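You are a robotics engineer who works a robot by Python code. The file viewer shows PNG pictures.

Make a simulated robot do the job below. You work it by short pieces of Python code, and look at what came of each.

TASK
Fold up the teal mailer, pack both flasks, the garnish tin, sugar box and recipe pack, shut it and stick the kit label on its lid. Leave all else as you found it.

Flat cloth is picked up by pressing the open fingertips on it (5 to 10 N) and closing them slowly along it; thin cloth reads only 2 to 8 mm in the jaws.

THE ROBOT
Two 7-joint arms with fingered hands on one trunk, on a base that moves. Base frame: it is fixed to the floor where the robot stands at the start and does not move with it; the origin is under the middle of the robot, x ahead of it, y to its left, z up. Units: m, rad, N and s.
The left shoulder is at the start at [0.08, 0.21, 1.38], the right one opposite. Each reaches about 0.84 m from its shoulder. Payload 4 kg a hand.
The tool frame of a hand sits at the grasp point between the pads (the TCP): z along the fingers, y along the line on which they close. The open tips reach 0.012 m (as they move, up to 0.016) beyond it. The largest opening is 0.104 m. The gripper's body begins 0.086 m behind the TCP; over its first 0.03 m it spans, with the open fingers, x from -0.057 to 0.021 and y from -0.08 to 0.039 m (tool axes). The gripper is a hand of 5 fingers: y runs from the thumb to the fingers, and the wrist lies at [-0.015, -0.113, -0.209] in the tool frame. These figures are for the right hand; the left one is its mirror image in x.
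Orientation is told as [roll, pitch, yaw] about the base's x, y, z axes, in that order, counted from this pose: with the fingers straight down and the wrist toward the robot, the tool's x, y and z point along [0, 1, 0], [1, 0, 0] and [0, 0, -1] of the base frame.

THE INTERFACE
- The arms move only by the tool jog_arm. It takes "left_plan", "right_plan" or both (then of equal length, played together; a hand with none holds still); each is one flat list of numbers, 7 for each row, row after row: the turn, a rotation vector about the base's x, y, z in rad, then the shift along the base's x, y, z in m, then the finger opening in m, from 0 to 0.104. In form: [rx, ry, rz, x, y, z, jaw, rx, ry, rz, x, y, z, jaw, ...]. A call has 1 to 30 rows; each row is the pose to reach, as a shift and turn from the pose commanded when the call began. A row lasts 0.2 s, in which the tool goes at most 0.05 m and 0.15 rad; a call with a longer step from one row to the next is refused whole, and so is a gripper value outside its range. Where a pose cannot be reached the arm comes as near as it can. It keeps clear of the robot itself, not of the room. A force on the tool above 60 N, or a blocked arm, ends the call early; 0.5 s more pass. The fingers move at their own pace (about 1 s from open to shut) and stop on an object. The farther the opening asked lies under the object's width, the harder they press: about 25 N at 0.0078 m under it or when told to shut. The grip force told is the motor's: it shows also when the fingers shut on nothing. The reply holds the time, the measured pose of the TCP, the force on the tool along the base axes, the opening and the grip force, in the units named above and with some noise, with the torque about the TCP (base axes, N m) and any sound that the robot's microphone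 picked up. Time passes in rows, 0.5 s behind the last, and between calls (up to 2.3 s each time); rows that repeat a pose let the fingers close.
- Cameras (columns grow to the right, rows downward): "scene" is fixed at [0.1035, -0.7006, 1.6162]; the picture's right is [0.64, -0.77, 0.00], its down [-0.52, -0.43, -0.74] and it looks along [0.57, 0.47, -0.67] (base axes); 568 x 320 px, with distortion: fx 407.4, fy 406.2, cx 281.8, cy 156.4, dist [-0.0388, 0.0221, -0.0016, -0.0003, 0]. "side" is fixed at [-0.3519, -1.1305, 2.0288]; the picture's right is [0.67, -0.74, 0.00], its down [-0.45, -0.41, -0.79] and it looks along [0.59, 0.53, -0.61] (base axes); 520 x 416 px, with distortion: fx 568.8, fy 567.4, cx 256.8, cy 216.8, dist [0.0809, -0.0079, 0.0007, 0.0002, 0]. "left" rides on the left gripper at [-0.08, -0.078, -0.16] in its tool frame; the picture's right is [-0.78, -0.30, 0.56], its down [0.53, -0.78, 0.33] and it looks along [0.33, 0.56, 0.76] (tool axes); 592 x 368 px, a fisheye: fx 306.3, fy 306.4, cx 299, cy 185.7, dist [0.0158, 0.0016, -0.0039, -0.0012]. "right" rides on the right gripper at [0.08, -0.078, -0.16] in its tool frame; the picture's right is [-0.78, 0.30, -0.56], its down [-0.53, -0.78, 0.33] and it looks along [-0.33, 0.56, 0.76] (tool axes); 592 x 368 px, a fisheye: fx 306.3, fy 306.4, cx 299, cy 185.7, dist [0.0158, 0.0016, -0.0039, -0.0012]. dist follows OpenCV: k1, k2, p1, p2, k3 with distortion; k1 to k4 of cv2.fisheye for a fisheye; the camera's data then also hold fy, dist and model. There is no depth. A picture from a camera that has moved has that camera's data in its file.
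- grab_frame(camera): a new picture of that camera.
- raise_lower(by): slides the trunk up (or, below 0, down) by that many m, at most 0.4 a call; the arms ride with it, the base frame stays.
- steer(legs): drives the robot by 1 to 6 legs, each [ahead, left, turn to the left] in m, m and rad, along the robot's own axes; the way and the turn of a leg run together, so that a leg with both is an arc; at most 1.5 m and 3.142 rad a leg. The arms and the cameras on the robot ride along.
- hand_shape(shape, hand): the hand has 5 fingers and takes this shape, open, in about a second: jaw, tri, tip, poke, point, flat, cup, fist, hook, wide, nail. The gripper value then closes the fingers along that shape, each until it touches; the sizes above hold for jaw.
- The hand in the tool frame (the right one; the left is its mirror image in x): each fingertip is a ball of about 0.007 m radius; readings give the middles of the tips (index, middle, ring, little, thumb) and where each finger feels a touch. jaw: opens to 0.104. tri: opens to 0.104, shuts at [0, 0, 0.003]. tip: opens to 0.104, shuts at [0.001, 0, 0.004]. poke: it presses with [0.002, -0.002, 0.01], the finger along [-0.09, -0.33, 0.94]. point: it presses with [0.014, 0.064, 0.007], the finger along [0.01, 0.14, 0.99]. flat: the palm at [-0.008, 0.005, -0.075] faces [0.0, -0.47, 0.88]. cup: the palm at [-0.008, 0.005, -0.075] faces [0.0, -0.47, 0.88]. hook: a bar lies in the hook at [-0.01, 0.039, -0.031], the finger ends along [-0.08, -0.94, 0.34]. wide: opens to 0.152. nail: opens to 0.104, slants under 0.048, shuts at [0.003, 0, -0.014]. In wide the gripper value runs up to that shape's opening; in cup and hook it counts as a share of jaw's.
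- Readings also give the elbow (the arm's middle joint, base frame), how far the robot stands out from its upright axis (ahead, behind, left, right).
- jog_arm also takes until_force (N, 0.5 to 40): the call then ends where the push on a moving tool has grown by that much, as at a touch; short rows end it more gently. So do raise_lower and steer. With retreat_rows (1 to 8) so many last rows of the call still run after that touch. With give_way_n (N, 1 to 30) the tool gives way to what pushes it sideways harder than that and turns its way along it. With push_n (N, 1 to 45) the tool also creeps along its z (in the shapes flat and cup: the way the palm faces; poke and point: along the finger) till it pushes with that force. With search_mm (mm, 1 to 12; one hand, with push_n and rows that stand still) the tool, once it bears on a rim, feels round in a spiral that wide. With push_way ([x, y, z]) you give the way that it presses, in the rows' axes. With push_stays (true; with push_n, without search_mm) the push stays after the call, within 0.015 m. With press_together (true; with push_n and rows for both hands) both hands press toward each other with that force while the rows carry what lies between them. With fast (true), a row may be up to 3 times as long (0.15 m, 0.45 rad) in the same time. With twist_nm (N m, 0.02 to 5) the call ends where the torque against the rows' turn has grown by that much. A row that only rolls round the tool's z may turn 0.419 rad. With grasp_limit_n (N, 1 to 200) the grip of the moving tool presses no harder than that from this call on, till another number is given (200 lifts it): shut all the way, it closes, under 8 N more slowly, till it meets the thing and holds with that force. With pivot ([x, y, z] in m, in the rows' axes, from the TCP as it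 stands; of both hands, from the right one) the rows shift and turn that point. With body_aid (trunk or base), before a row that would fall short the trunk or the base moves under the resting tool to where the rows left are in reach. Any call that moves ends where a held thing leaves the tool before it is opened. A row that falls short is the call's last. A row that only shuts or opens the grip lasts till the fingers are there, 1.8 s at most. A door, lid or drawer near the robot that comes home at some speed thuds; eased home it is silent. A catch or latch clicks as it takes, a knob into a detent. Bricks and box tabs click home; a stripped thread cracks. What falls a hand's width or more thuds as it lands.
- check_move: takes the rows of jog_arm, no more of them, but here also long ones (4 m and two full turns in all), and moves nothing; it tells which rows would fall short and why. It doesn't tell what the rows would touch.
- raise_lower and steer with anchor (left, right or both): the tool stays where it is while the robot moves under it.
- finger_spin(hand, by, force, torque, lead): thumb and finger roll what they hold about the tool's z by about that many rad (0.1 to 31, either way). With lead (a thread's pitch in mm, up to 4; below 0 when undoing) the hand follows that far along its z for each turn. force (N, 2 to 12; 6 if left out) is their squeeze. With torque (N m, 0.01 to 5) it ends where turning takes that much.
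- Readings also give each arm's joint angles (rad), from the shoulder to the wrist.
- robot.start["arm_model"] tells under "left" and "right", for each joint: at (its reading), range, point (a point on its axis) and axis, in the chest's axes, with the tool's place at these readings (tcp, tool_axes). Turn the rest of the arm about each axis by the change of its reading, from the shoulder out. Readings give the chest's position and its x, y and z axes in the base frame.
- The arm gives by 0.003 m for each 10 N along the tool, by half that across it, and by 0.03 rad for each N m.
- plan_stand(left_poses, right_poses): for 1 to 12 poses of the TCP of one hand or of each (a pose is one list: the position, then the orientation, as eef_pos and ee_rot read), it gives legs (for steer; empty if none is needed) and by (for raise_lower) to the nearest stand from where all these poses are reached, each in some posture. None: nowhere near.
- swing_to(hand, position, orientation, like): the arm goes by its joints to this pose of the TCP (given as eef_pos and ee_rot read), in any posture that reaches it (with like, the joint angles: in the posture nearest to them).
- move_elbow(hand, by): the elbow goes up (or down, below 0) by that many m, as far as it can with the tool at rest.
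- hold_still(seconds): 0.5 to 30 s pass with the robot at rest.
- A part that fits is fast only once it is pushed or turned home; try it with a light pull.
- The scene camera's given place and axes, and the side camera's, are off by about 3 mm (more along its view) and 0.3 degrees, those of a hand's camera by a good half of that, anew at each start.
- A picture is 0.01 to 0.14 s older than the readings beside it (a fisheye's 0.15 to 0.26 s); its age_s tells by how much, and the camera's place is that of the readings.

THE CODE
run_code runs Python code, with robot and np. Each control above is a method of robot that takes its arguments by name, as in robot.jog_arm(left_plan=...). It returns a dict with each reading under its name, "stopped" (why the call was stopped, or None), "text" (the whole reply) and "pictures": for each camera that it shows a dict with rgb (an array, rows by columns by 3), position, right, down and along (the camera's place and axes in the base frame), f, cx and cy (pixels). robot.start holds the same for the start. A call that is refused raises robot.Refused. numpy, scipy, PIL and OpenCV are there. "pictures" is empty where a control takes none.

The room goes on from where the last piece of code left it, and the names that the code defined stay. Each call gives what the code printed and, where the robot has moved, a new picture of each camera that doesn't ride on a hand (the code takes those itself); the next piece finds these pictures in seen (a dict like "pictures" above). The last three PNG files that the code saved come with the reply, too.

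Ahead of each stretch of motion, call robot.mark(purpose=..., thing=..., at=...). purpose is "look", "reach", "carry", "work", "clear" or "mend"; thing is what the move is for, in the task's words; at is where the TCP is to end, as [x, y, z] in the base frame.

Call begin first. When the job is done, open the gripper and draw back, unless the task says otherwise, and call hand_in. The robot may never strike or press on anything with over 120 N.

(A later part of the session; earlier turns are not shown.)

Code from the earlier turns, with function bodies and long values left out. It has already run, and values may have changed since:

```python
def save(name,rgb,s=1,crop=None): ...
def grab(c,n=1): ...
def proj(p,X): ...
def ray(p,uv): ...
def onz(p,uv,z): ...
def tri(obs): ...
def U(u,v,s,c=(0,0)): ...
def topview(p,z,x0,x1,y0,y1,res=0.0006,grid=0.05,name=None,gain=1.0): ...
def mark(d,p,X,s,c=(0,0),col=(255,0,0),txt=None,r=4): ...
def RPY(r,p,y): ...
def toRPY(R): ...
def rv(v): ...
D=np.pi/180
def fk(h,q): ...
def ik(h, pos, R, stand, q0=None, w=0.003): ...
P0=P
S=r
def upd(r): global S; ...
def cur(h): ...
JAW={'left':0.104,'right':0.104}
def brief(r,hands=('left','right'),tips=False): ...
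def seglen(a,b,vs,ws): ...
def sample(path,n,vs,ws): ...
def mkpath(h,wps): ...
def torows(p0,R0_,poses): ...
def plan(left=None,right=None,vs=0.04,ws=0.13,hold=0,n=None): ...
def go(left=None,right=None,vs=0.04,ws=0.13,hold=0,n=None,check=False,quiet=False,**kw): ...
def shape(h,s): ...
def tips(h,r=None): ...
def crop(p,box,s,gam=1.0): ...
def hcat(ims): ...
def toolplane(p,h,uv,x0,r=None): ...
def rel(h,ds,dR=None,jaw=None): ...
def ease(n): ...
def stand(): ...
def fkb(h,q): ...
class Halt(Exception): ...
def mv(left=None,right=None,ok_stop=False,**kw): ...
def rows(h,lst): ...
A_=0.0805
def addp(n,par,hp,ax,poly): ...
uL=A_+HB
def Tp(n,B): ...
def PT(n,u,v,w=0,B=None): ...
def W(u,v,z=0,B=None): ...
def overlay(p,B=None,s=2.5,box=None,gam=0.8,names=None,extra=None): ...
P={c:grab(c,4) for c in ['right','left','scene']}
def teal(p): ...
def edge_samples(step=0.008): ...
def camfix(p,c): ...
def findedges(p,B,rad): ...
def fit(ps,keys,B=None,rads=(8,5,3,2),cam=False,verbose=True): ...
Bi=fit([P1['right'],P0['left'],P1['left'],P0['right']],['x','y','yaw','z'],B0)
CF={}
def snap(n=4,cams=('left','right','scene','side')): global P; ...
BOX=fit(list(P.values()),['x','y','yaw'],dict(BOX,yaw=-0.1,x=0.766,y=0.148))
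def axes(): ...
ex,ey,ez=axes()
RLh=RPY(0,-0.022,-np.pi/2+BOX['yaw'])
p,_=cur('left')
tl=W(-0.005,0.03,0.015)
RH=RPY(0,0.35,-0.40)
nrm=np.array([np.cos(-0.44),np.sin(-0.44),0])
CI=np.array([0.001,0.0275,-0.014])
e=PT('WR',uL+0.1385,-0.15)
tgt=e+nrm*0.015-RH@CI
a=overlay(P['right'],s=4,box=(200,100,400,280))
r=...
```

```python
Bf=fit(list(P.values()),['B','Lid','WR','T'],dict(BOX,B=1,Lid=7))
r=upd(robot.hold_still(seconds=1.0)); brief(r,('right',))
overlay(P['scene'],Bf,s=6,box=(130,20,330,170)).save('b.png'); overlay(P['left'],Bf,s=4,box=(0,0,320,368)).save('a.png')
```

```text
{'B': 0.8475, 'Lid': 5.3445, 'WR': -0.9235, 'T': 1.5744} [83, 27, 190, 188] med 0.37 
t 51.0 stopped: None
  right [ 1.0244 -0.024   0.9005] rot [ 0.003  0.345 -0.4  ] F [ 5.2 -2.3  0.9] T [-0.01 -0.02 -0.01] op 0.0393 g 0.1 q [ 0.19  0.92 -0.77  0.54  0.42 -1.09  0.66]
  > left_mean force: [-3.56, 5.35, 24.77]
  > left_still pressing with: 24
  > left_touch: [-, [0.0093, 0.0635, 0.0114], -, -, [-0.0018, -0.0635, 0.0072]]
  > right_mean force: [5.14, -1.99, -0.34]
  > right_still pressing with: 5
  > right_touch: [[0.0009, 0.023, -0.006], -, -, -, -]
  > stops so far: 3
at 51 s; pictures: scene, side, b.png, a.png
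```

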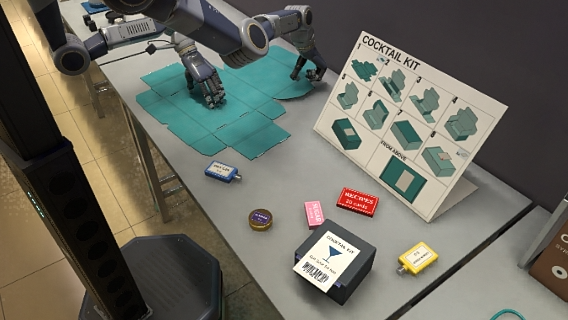

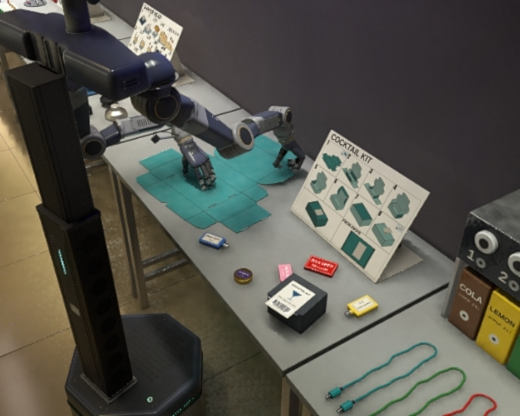

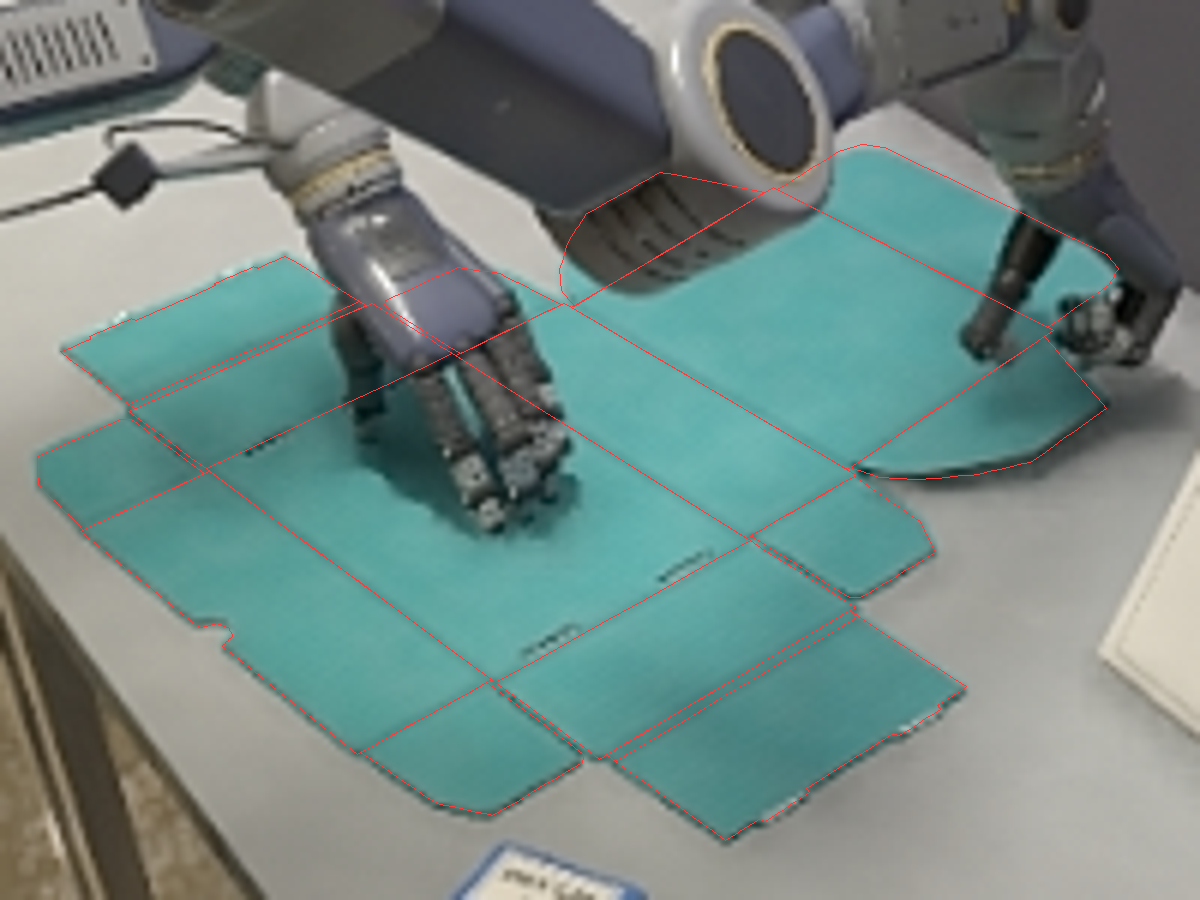

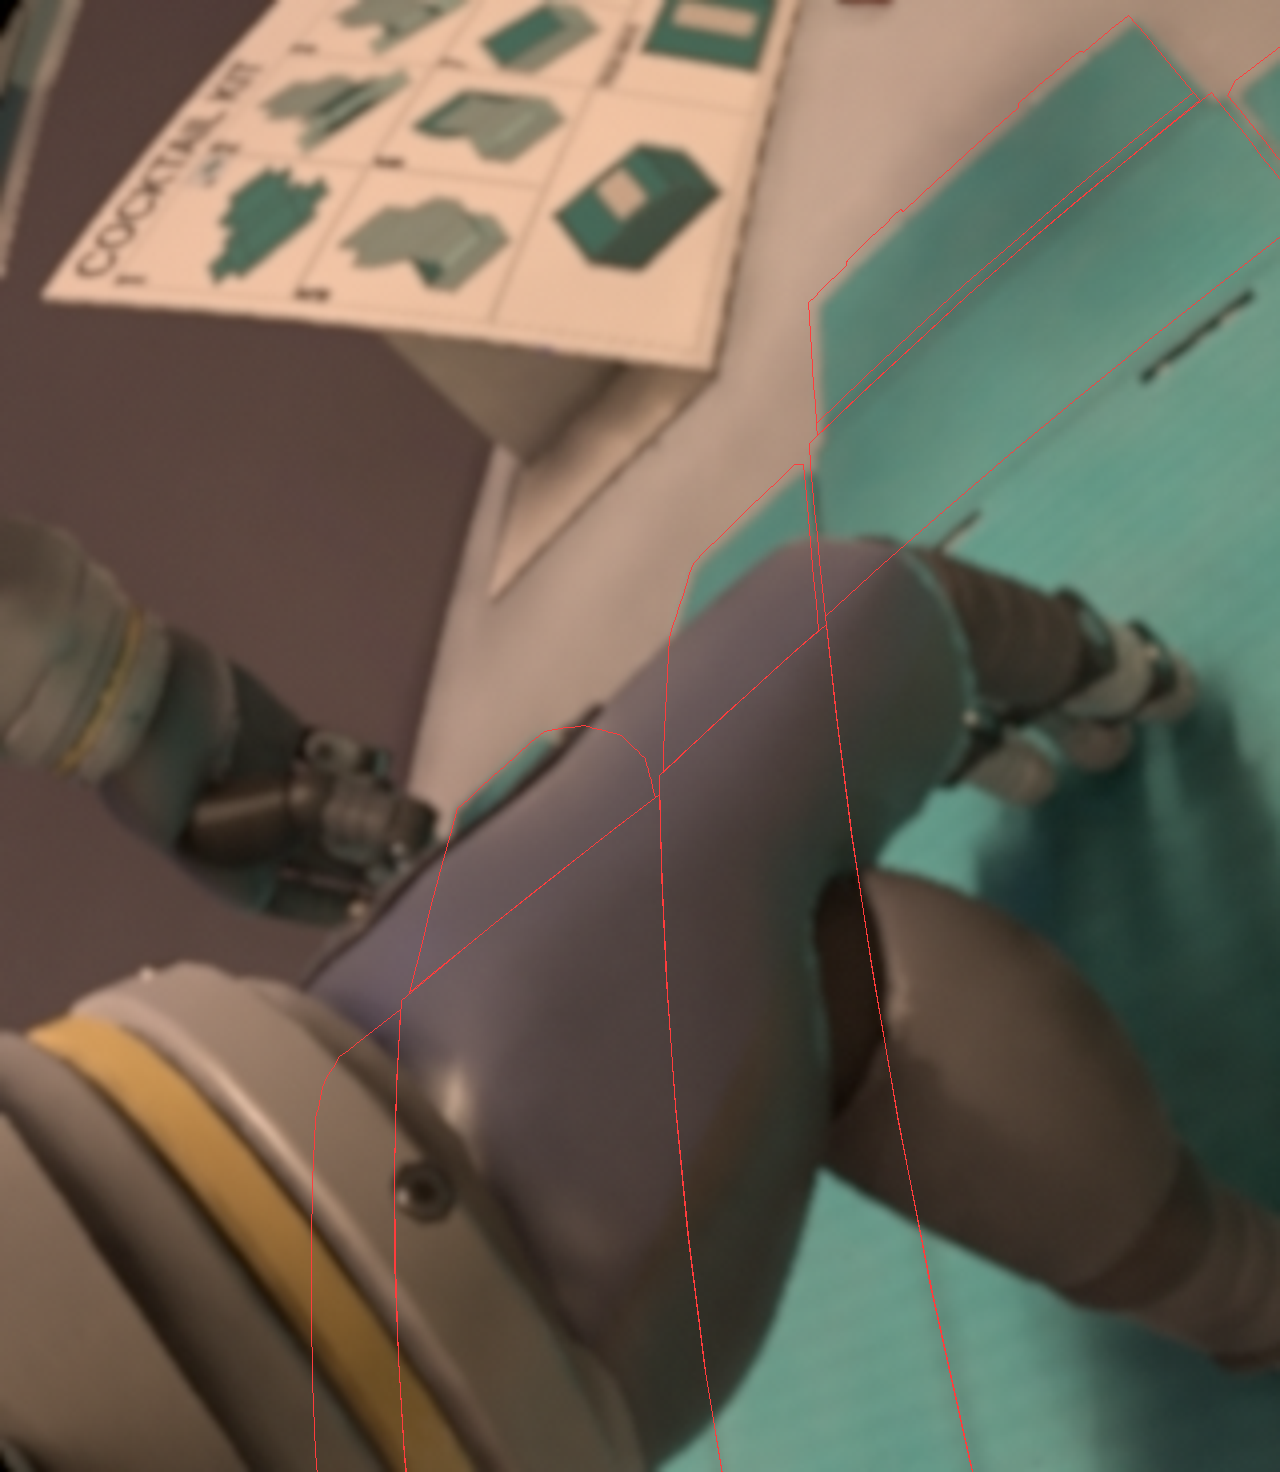

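```python
CN=np.array([0.001,0.0235,-0.007])
def toB(X,B=None):
    R,t=Tp('base',B or BOX); return (np.array(X)-t)@R
def arc_rows(h,c,hinge_p,hinge_ax,dalpha,n,dR=np.zeros(3),dr=0.0):
    p0,Ra=cur(h); c0=p0+Ra@c; rel0=c0-hinge_p; axial=hinge_ax*(rel0@hinge_ax); rad=rel0-axial; r0=np.linalg.norm(rad)
    o=[]
    for k in range(1,n+1):
        t=k/n; ck=hinge_p+axial+rv(hinge_ax*dalpha*t)@rad*(1+dr*t/r0); Rk=rv(np.array(dR)*t)@Ra
        o.append((np.array(dR)*t,ck-Rk@c-p0))
    return o,-(rv(hinge_ax*dalpha/2)@rad)/r0,r0
def state(h,c,hinge_u):
    p0,Ra=cur(h); b=toB(p0+Ra@c); du=b[0]-hinge_u; dz=b[2]+0.0015
    F=np.array(S.get(h+'_mean force',S[h+'_contact_force'])); Fb=np.array([F@ex,F@ey,F[2]]); al=np.arctan2(dz,du)
    print('   contact',b.round(4),'r %.4f alpha %.1f Frad %.2f Ftan %.2f'%(np.hypot(du,dz),al/D,Fb[0]*np.cos(al)+Fb[2]*np.sin(al),-Fb[0]*np.sin(al)+Fb[2]*np.cos(al)))
state('right',CN,A_)
o,way,r0=arc_rows('right',CN,W(A_,0,-0.0015),-ey,12*D,6,dR=[0,0,0.03])
r=upd(robot.jog_arm(right_plan=rows('right',o+[o[-1]]*3),push_n=3.5,push_way=list(map(float,way)),push_stays=True)); brief(r,('right',)); state('right',CN,A_)
snap(3); Bf=fit(list(P.values()),['B','Lid','WR','T'],dict(BOX,B=6,Lid=15),rads=(12,8,5,3,2))
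overlay(P['scene'],Bf,s=6,box=(130,0,330,170)).save('b.png'); overlay(P['right'],Bf,s=2).save('a.png')
```

```text
contact [ 0.2989 -0.151   0.0161] r 0.2191 alpha 4.6 Frad 5.27 Ftan -0.77
t 53.2 stopped: None
  right [ 1.0091 -0.0214  0.9438] rot [-0.008  0.347 -0.373] F [-0.6  0.   0.2] T [ 0.01 -0.03  0.02] op 0.04 g 0.0 q [ 0.27  0.88 -0.78  0.79  0.39 -1.28  0.66]
  > left_mean force: [-2.19, 4.41, 24.46]
  > left_still pressing with: 24
  > left_touch: [-, [0.0089, 0.0632, 0.0104], -, -, [-0.0036, -0.0665, 0.0063]]
  > right_mean force: [-0.19, 0.19, 0.13]
  > right_still pressing with: 3.5
  > right joints allow a turn about the tool's z of: [0.698, -1.222]
  > stops so far: 3
   contact [ 0.2836 -0.1493  0.0594] r 0.2120 alpha 16.7 Frad -0.16 Ftan 0.18
{'B': -3.3953, 'Lid': 32.0278, 'WR': -27.6324, 'T': 0.0} [87, 24, 173, 180] med 0.47
at 53 s; pictures: scene, side, b.png, a.png
```

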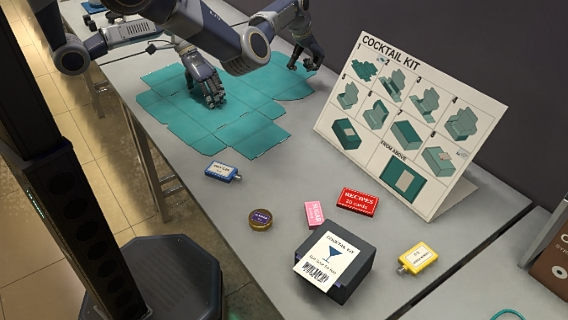

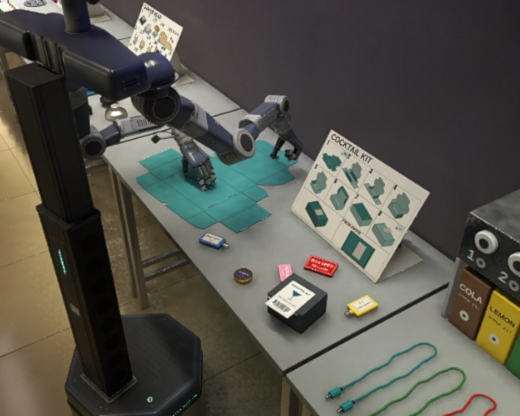

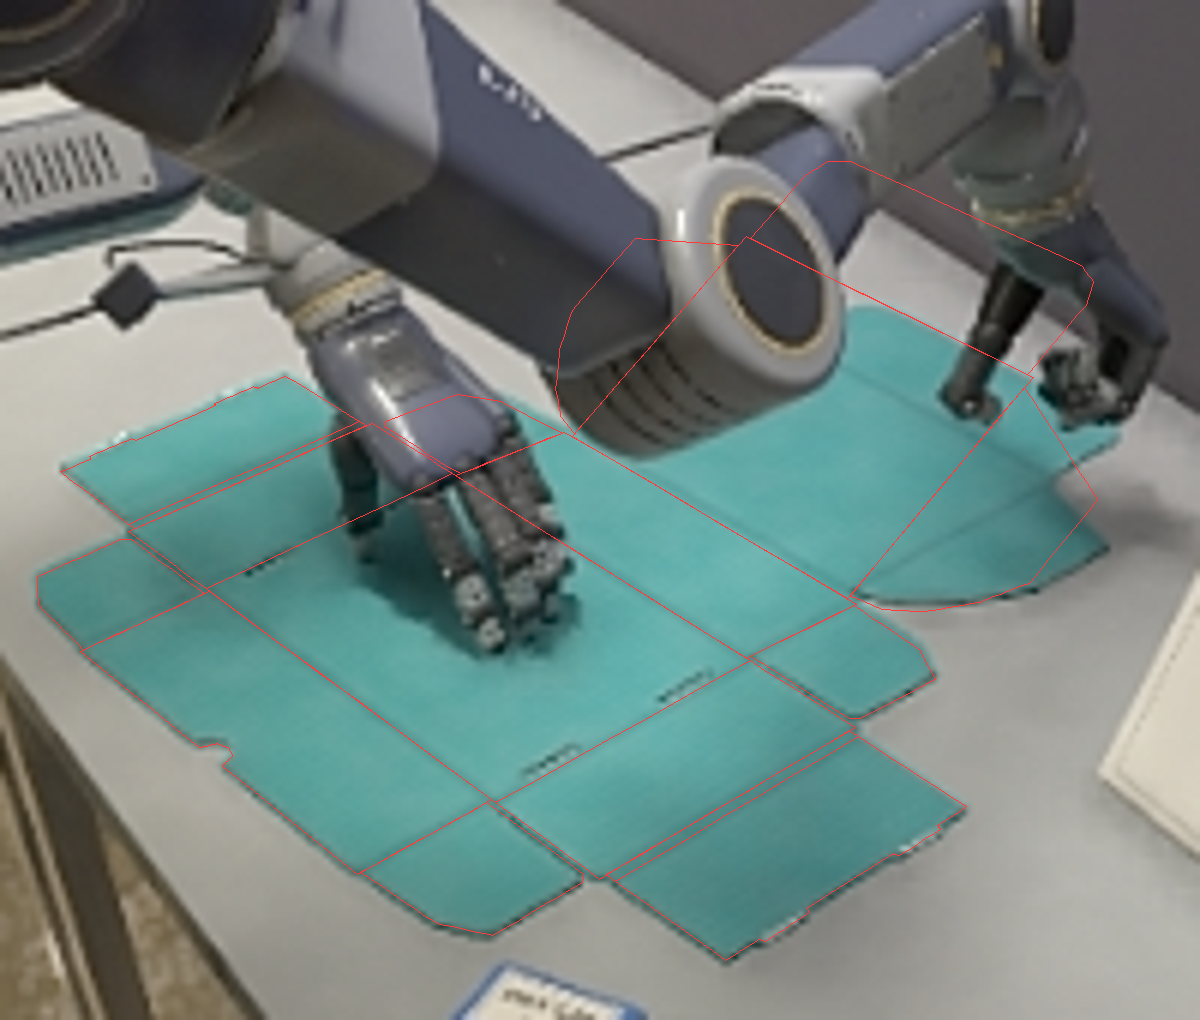

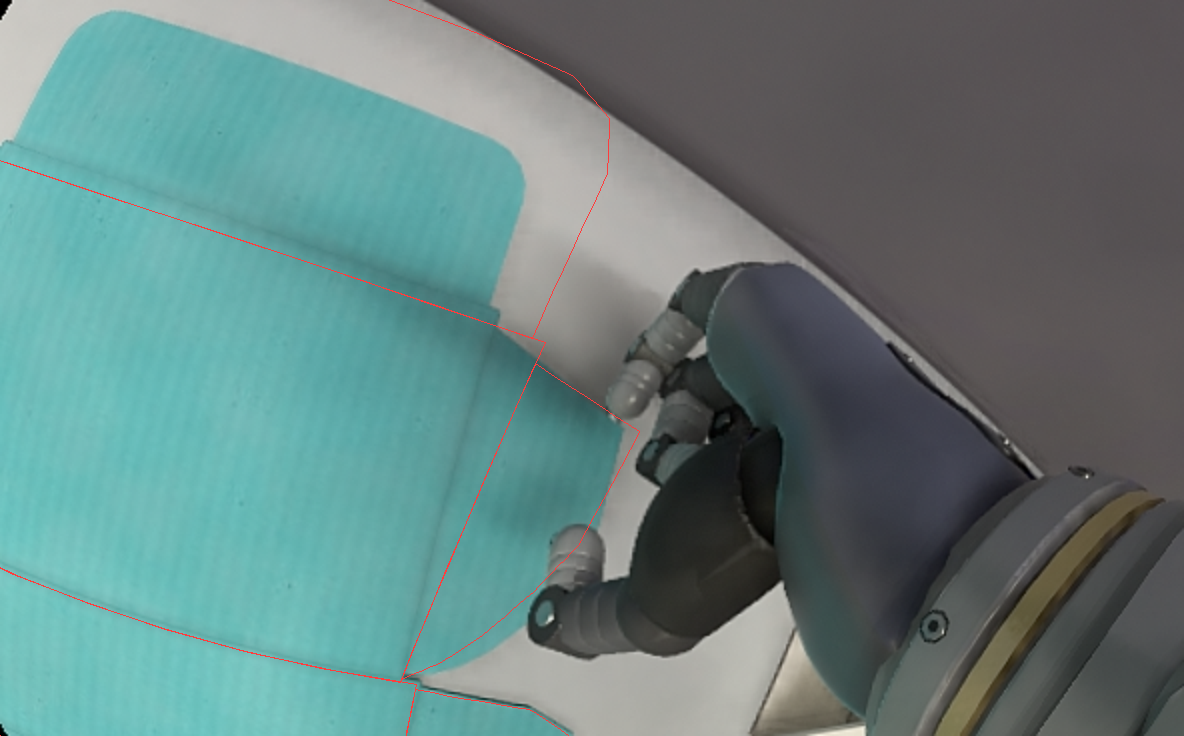

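```python
Bf=fit(list(P.values()),['x','y','yaw','B','Lid'],dict(BOX,B=0,Lid=1))
robot.mark(purpose="mend",thing="index pad to the lid flap's edge",at=[0.995,-0.01,0.89])
shape('right','point'); brief(S,('right',),True)
snap(3); overlay(P['right'],Bf,s=2).save('a.png'); overlay(P['scene'],Bf,s=6,box=(200,0,380,130)).save('b.png')
```

```text
{'x': 0.7643, 'y': 0.1492, 'yaw': -0.105, 'B': -0.352, 'Lid': 1.1248} [89, 59, 203, 209] med 0.35 
point 0.0 [[0.0141, 0.0662, -0.0018], [-0.0098, -0.0078, -0.0519], [-0.0256, -0.0109, -0.0569], [-0.0378, -0.0114, -0.0621], [0.0187, 0.0322, -0.0264]]
t 55.1 stopped: None
  right [ 1.0086 -0.0241  0.9444] rot [-0.008  0.348 -0.372] F [ 0.2 -0.1 -0.5] T [ 0.01 -0.02  0.02] op 0.0 g 0.0 q [ 0.28  0.88 -0.78  0.8   0.39 -1.28  0.66]
    tips [[0.0141, 0.0662, -0.0018], [-0.0098, -0.0078, -0.0519], [-0.0256, -0.0109, -0.0569], [-0.0378, -0.0114, -0.0621], [0.0187, 0.0322, -0.0264]]
  > left_still pressing with: 24
  > left_touch: [-, [0.0084, 0.0621, 0.0112], -, -, [-0.0031, -0.0661, 0.007]]
  > stops so far: 3
at 55 s; pictures: scene, side, a.png, b.png
```

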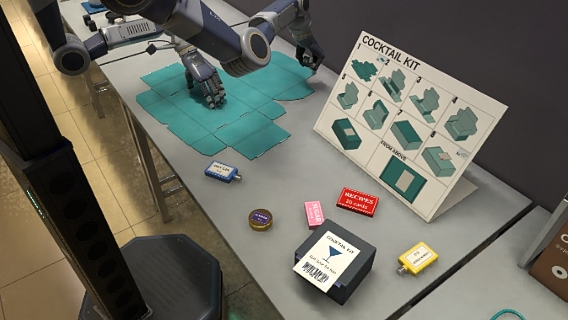

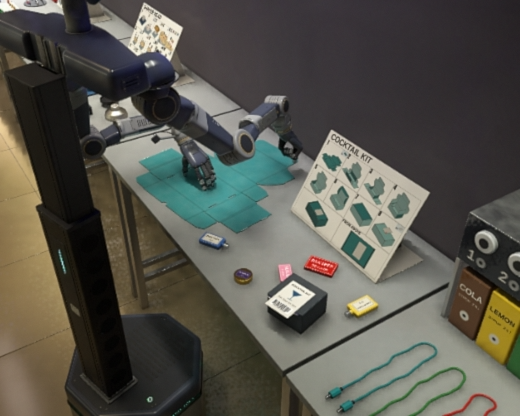

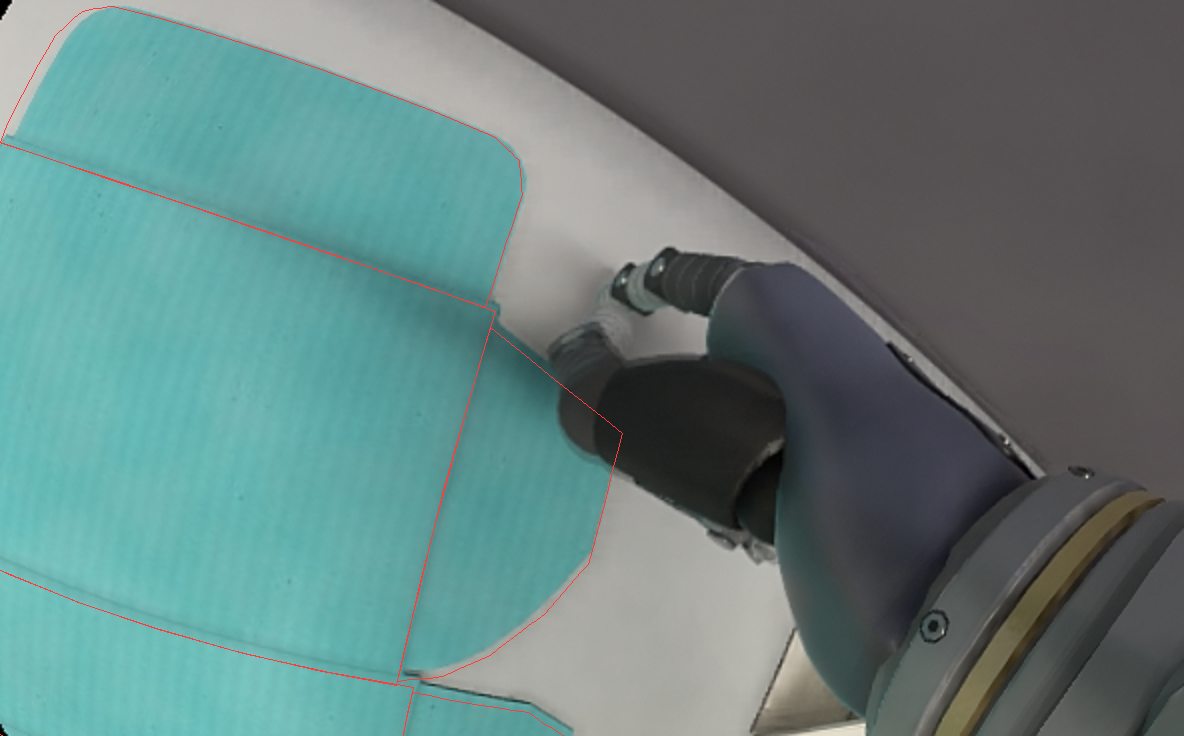

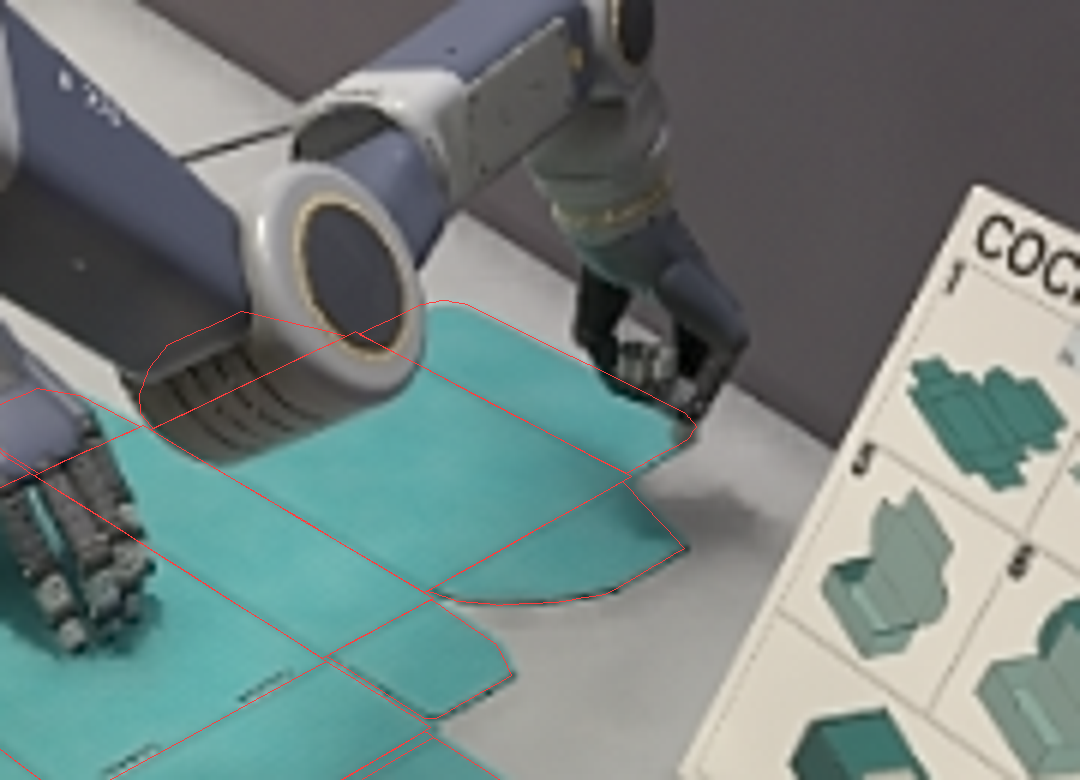

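```python
JAW['right']=0.104
BOX.update(x=0.7648,y=0.1485,yaw=-0.104); ex,ey,ez=axes()
CP=np.array([0.0141,0.0662,-0.0018])
RP=RPY(0,-0.03,-0.40)
e=PT('WR',uL+0.1385+0.002,-0.152)
c=e+nrm*0.013; c[2]=0.8865
tgt=c-RP@CP; print(tgt)
robot.mark(purpose="reach",thing="mailer lid flap, for the back wall",at=list(tgt))
r=mv(right=[(tgt+[0.003,0,0.018],RP),(tgt+[0,0,0.003],RP)],vs=0.025)
r=upd(robot.jog_arm(right_plan=rel('right',[[0,0,-0.002]]*7),push_n=1.5,push_way=[0,0,-1])); brief(r,('right',),True)
print(toB(tips('right')[0]))
robot.mark(purpose="work",thing="mailer back wall",at=[1.0,-0.01,0.93])
r=upd(robot.jog_arm(right_plan=rel('right',[-nrm*0.002+ez*0.0004,-nrm*0.004+ez*0.0004]+[-nrm*0.004+ez*0.0004]*3),push_n=4,push_way=list(map(float,-nrm)),push_stays=True)); brief(r,('right',),True)
print(toB(tips('right')[0]))
snap(2,('right',)); overlay(P['right'],s=4,box=(200,80,400,260)).save('a.png')
```

```text
[ 0.9913 -0.0264  0.8827]
t 56.7 stopped: None
  right [ 0.9907 -0.026   0.8856] rot [ 0.008 -0.032 -0.394] F [ 0.1 -0.3  0. ] T [ 0.01 -0.01  0.01] op 0.0958 g 0.0 q [ 0.42  0.54 -0.92  1.06 -0.12 -0.96  0.98]
  > left_still pressing with: 24
  > left_touch: [-, [0.0081, 0.0621, 0.0123], -, -, [-0.0029, -0.0669, 0.007]]
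  > right joints allow a turn about the tool's z of: [1.222, -1.745]
  > stops so far: 3
t 58.6 stopped: None
  right [ 0.991  -0.0258  0.8855] rot [ 0.01  -0.031 -0.396] F [1.2 0.3 1. ] T [-0.01 -0.05  0.  ] op 0.0958 g 0.1 q [ 0.42  0.54 -0.92  1.05 -0.12 -0.96  0.98]
    tips [[0.0142, 0.063, -0.0014], [-0.0096, -0.0071, -0.0568], [-0.0252, -0.0105, -0.0624], [-0.0371, -0.0089, -0.0671], [0.0182, 0.0311, -0.0272]]
  > left_mean force: [-1.82, 1.42, 23.58]
  > left_still pressing with: 24
  > left_touch: [-, [0.0076, 0.062, 0.0108], -, -, [-0.0033, -0.0662, 0.0074]]
  > right_mean force: [-0.6, 0.06, 1.98]
  > right_touch: [[0.0142, 0.0631, 0.0046], -, -, -, -]
  > right joints allow a turn about the tool's z of: [1.222, -1.745]
  > stops so far: 3
[ 0.3074 -0.1544  0.006 ]
t 60.1 stopped: None
  right [ 0.9849 -0.0228  0.8856] rot [ 0.011 -0.034 -0.399] F [ 2.5 -0.4  2.9] T [-0.05 -0.1  -0.05] op 0.0 g 0.0 q [ 0.43  0.51 -0.93  1.09 -0.14 -0.97  0.98]
    tips [[0.0135, 0.0643, -0.001], [-0.0096, -0.0071, -0.0568], [-0.0252, -0.0105, -0.0624], [-0.0371, -0.0089, -0.0671], [0.0182, 0.0311, -0.0272]]
  > left_mean force: [-1.69, 1.63, 23.91]
  > left_still pressing with: 24
  > left_touch: [-, [0.0093, 0.0619, 0.0114], -, -, [-0.0027, -0.0664, 0.0075]]
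  > right_mean force: [1.9, -1.03, 1.34]
  > right_still pressing with: 4
  > right_touch: [[0.0139, 0.0625, 0.0044], -, -, -, -]
  > right joints allow a turn about the tool's z of: [1.222, -1.92]
  > stops so far: 3
[ 0.3021 -0.1533  0.0059]
at 60 s; pictures: scene, side, a.png
```

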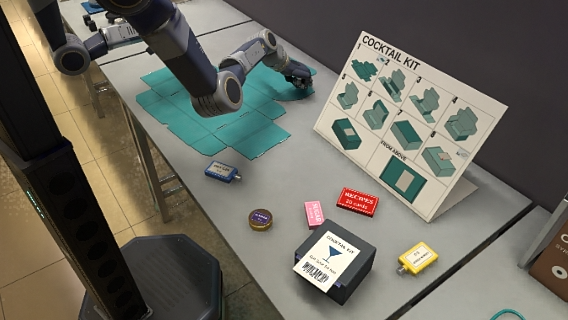

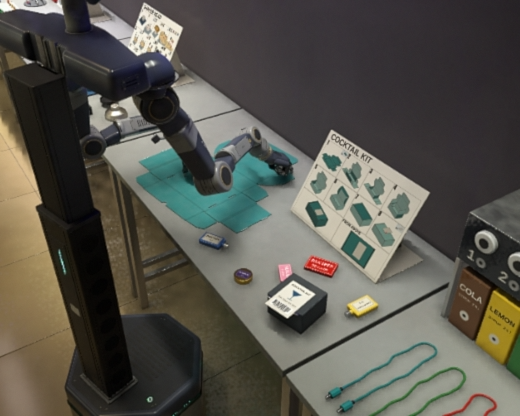

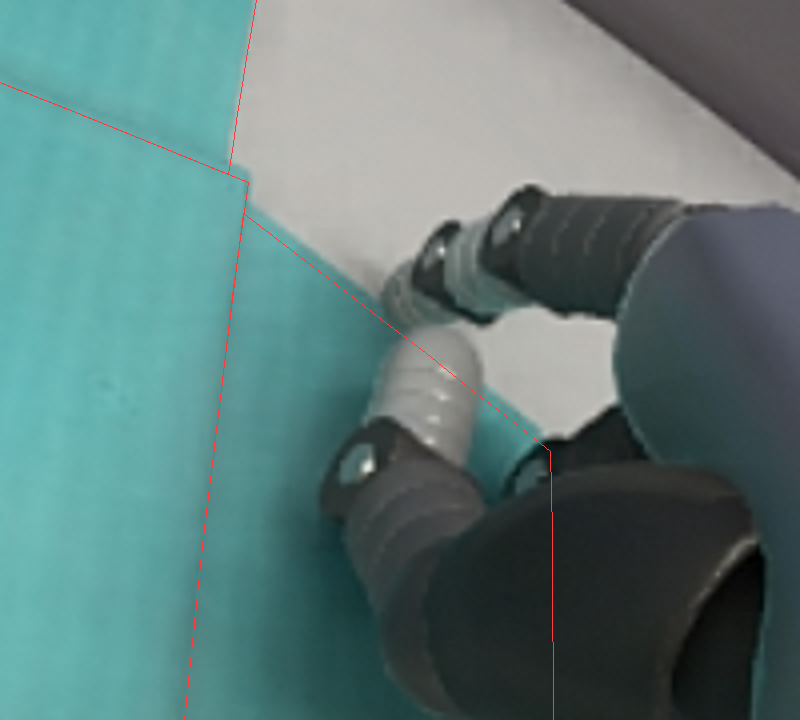

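```python
snap(8)
t0=tips('right')[0]
hcat([overlay(P['right'],s=12,box=(270,125,340,185),extra=[t0]),overlay(P['scene'],s=12,box=(275,50,335,110),extra=[t0])]).save('a.png')
hcat([crop(P['right'],(270,125,340,185),12,0.7),crop(P['scene'],(275,50,335,110),12,0.7)]).save('b.png')
Bf=fit(list(P.values()),['x','y','yaw','B','Lid','WR'],dict(BOX,B=0,Lid=0.5))
```

```text
{'x': 0.7626, 'y': 0.1491, 'yaw': -0.1059, 'B': -0.4245, 'Lid': 0.8492, 'WR': 2.9257} [87, 28, 169, 197] med 0.5
at 63 s; pictures: a.png, b.png
```

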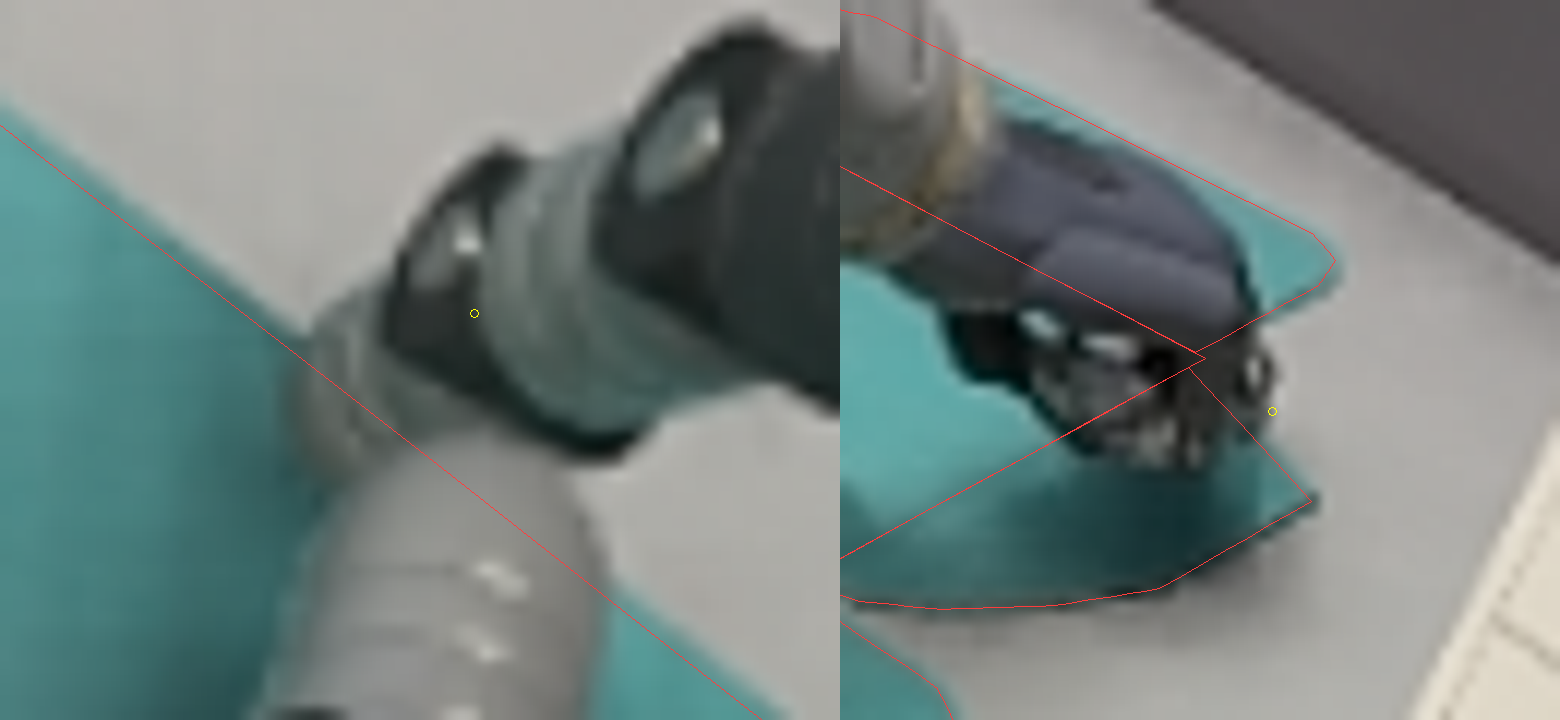

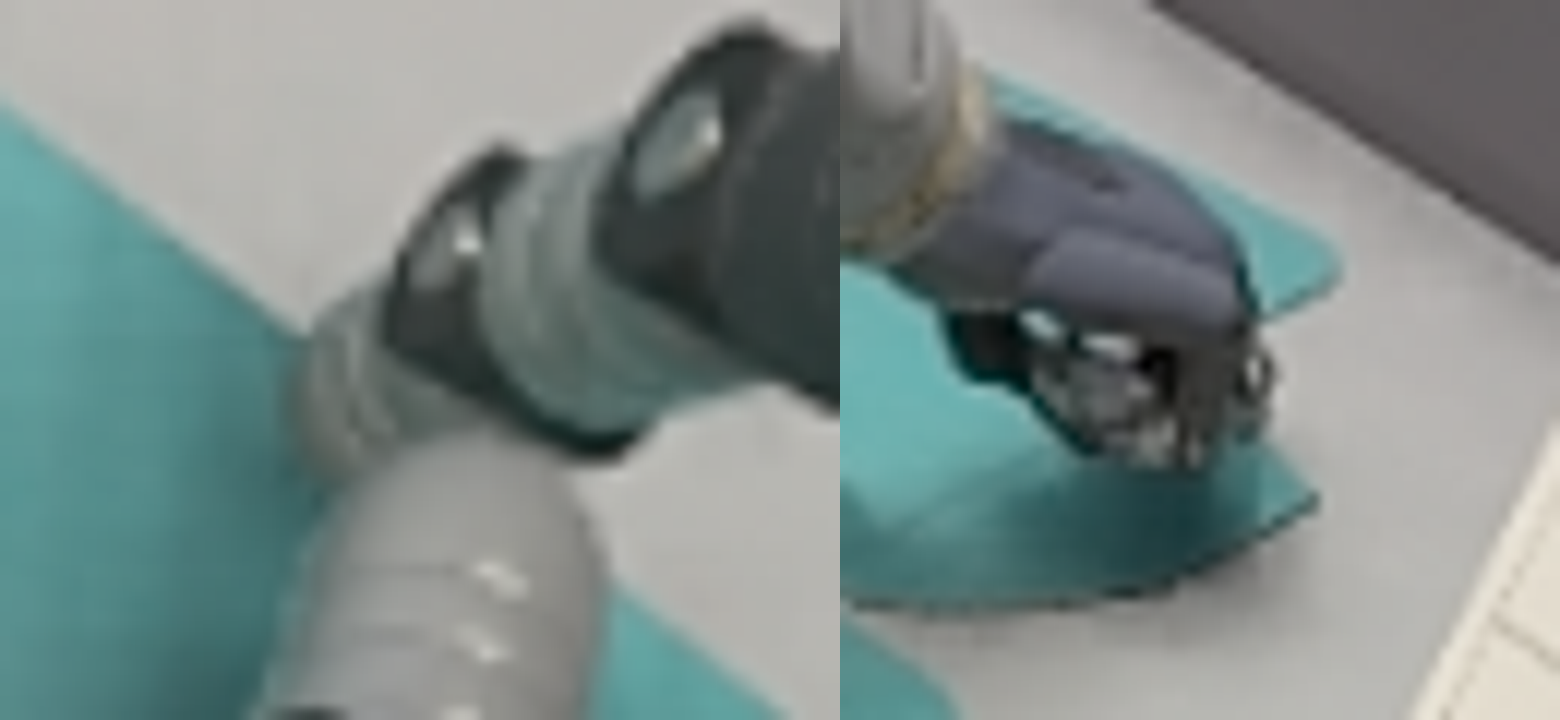

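```python
r=upd(robot.hold_still(seconds=0.5)); brief(r,('right',),True); print(toB(tips('right')[0]))
p,_=cur('right')
c=e+nrm*0.02; c[2]=0.889; tgt=c-RP@CP
robot.mark(purpose="mend",thing="index pad behind the lid flap's edge",at=list(tgt))
r=mv(right=[(p+[0.002,0,0.005],RP),(tgt+[0,0,0.005],RP),(tgt,RP)],vs=0.012)
r=upd(robot.jog_arm(right_plan=rel('right',[[0,0,-0.001]]*7),push_n=2.5,push_way=[0,0,-1])); brief(r,('right',),True)
print(toB(tips('right')[0]))
snap(3); t0=tips('right')[0]
hcat([overlay(P['right'],s=12,box=(270,125,340,185),extra=[t0]),overlay(P['scene'],s=12,box=(275,50,335,110),extra=[t0])]).save('a.png')
```

```text
t 65.4 stopped: None
  right [ 0.9749 -0.0186  0.8843] rot [ 0.01  -0.036 -0.397] F [1.1 0.  2.5] T [-0.04 -0.2  -0.03] op 0.0 g 0.1 q [ 0.44  0.48 -0.93  1.13 -0.17 -0.99  0.98]
    tips [[0.0135, 0.0633, -0.0001], [-0.0096, -0.0071, -0.0568], [-0.0252, -0.0105, -0.0624], [-0.0371, -0.0089, -0.0671], [0.0182, 0.0311, -0.0272]]
  > left_mean force: [-1.56, 1.37, 23.56]
  > left_still pressing with: 24
  > left_touch: [-, [0.0082, 0.0613, 0.0116], -, -, [-0.0028, -0.0659, 0.0072]]
  > right_mean force: [1.61, -1.14, 3.33]
  > right_still pressing with: 4
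  > right_touch: [[0.0135, 0.0628, 0.0052], -, -, -, -]
  > stops so far: 3
[ 0.2908 -0.1497  0.0038]
t 67.2 stopped: None
  right [ 0.9976 -0.0277  0.8845] rot [ 0.001 -0.024 -0.398] F [-0.7  0.5  2. ] T [ 0.01 -0.06  0.  ] op 0.0961 g 0.0 q [ 0.39  0.56 -0.9   1.02 -0.1  -0.96  0.96]
  > left_still pressing with: 24
  > left_touch: [-, [0.0076, 0.0623, 0.012], -, -, [-0.0026, -0.0656, 0.0063]]
  > right_touch: [[0.014, 0.0631, 0.0054], -, -, -, -]
  > right joints allow a turn about the tool's z of: [1.222, -1.745]
  > stops so far: 3
t 68.7 stopped: None
  right [ 0.9978 -0.028   0.8842] rot [-0.001 -0.027 -0.395] F [-0.9 -0.2  3. ] T [-0.04 -0.15 -0.01] op 0.0 g 0.0 q [ 0.39  0.56 -0.9   1.02 -0.11 -0.96  0.97]
    tips [[0.0135, 0.0633, -0.0001], [-0.0096, -0.0071, -0.0568], [-0.0252, -0.0105, -0.0624], [-0.0371, -0.0089, -0.0671], [0.0182, 0.0311, -0.0272]]
  > left_mean force: [-1.68, 0.83, 23.39]
  > left_still pressing with: 24
  > left_touch: [-, [0.0076, 0.0618, 0.011], -, -, [-0.003, -0.0656, 0.0067]]
  > right_mean force: [-1.03, 0.39, 3.01]
  > right_touch: [[0.0141, 0.0626, 0.0051], -, -, -, -]
  > right joints allow a turn about the tool's z of: [1.047, -1.745]
  > stops so far: 3
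[ 0.3146 -0.1566  0.003 ]
at 69 s; pictures: scene, side, a.png
```

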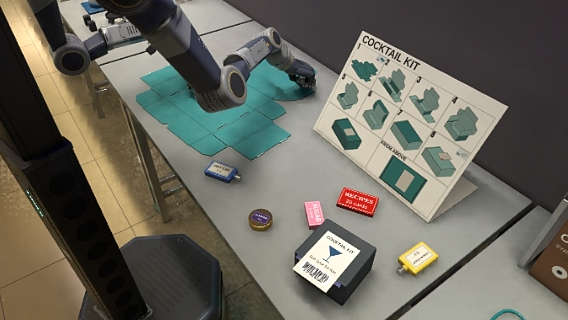

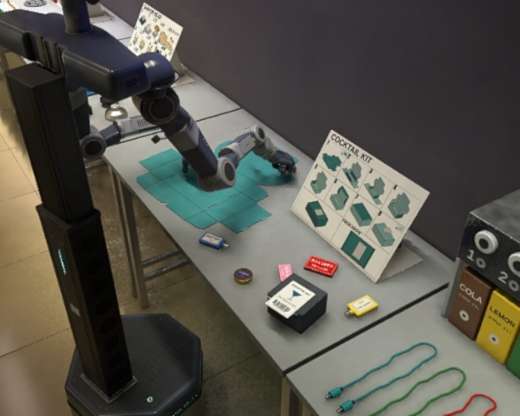

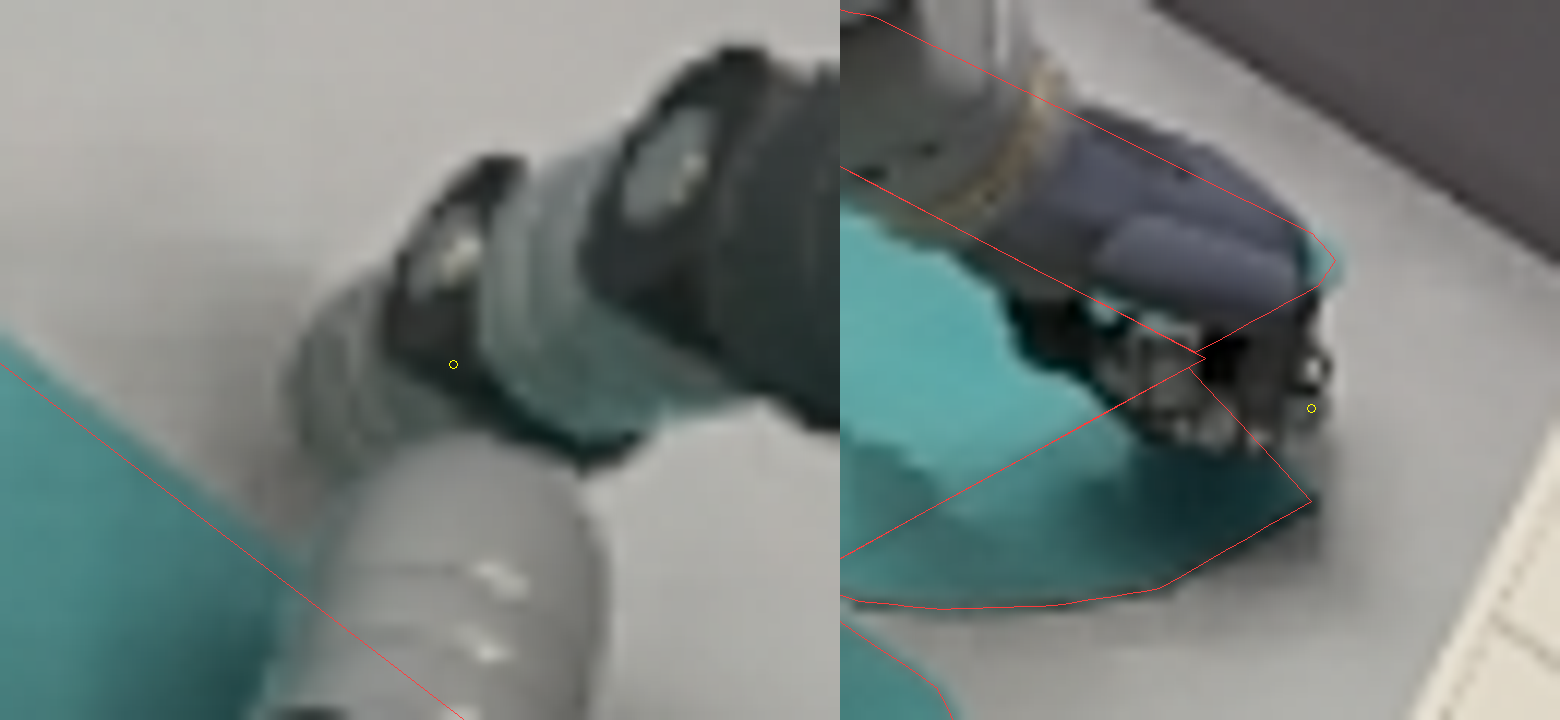

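```python
p,_=cur('right')
RH=RPY(0,0.30,-0.42)
CI=np.array([0.001,0.0275,-0.014])
c=e+nrm*0.012; c[2]=0.8875; tgt=c-RH@CI; print(tgt)
robot.mark(purpose="mend",thing="index nail to the lid flap's edge",at=list(tgt))
r=mv(right=[(p+[0.012,-0.002,0.028],RPY(0,0.15,-0.41))],vs=0.02,quiet=True)
shape('right','nail')
r=mv(right=[(tgt+[0.012,-0.005,0.03],RH,0.04)],n=4,quiet=True)
r=mv(right=[(tgt+[0,0,0.004],RH,0.04)],vs=0.012)
r=upd(robot.jog_arm(left_plan=rel('left',[[0,0,0]]*2),push_n=32,push_stays=True,push_way=[0,0,-1])); brief(r,('left',))
r=upd(robot.jog_arm(right_plan=rel('right',[[0,0,-0.002]]*7),push_n=2.5,push_way=[0,0,-1])); brief(r,('right',),True)
print(toB(tips('right')[0]))
snap(2,('right',)); overlay(P['right'],s=5,box=(200,100,400,280)).save('a.png')
```

```text
[ 1.0286 -0.0273  0.8823]
nail 0.0987 [[0.0001, 0.0579, 0.002], [-0.0089, -0.0038, -0.0469], [-0.0252, -0.0082, -0.0558], [-0.0363, -0.0086, -0.0629], [0.0015, -0.055, 0.0025]]
t 73.2 stopped: None
  right [ 1.0285 -0.0269  0.8853] rot [ 0.     0.302 -0.419] F [-0.2  0.9  0. ] T [ 0.02  0.01 -0.01] op 0.0413 g 0.1 q [ 0.16  0.9  -0.72  0.5   0.34 -1.03  0.69]
  > left_still pressing with: 24
  > left_touch: [-, [0.0083, 0.0624, 0.0109], -, -, [-0.003, -0.0659, 0.0072]]
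  > right joints allow a turn about the tool's z of: [0.349, -0.873]
  > stops so far: 3
t 74.0 stopped: None
  left [0.7637 0.1751 0.8921] rot [ 0.01  -0.032 -1.672] F [-3.3  2.8 31.8] T [-0.3  -0.01 -0.03] op 0.0958 g 0.0 q [-0.07  0.17 -0.25  1.39  0.71 -1.42 -1.42]
  > left_mean force: [-2.12, 1.54, 29.59]
  > left_still pressing with: 32
  > left_touch: [-, [0.0081, 0.0618, 0.0109], -, -, [-0.0036, -0.0671, 0.007]]
  > right_mean force: [0.34, -0.25, 0.12]
  > left joints allow a turn about the tool's z of: [2.269, -4.014]
  > stops so far: 3
t 75.7 stopped: None
  right [ 1.0288 -0.0283  0.8808] rot [ 0.001  0.298 -0.417] F [-0.3 -0.2  2.9] T [-0.02 -0.07  0.  ] op 0.041 g 0.1 q [ 0.15  0.9  -0.72  0.48  0.34 -1.    0.69]
    tips [[0.0016, 0.0261, -0.0134], [-0.0089, -0.0038, -0.0469], [-0.0249, -0.0069, -0.0553], [-0.0371, -0.008, -0.0614], [0.0004, -0.0284, -0.0157]]
  > left_mean force: [-2.82, 1.42, 32.73]
  > left_still pressing with: 32
  > left_touch: [-, [0.008, 0.0626, 0.0114], -, -, [-0.0033, -0.067, 0.0076]]
  > right_mean force: [-0.29, -0.29, 2.13]
  > right_touch: [[0.0046, 0.0308, -0.0078], -, -, -, -]
  > right joints allow a turn about the tool's z of: [0.349, -0.873]
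  > stops so far: 3
[ 0.3089 -0.1558  0.0029]
at 76 s; pictures: scene, side, a.png
```

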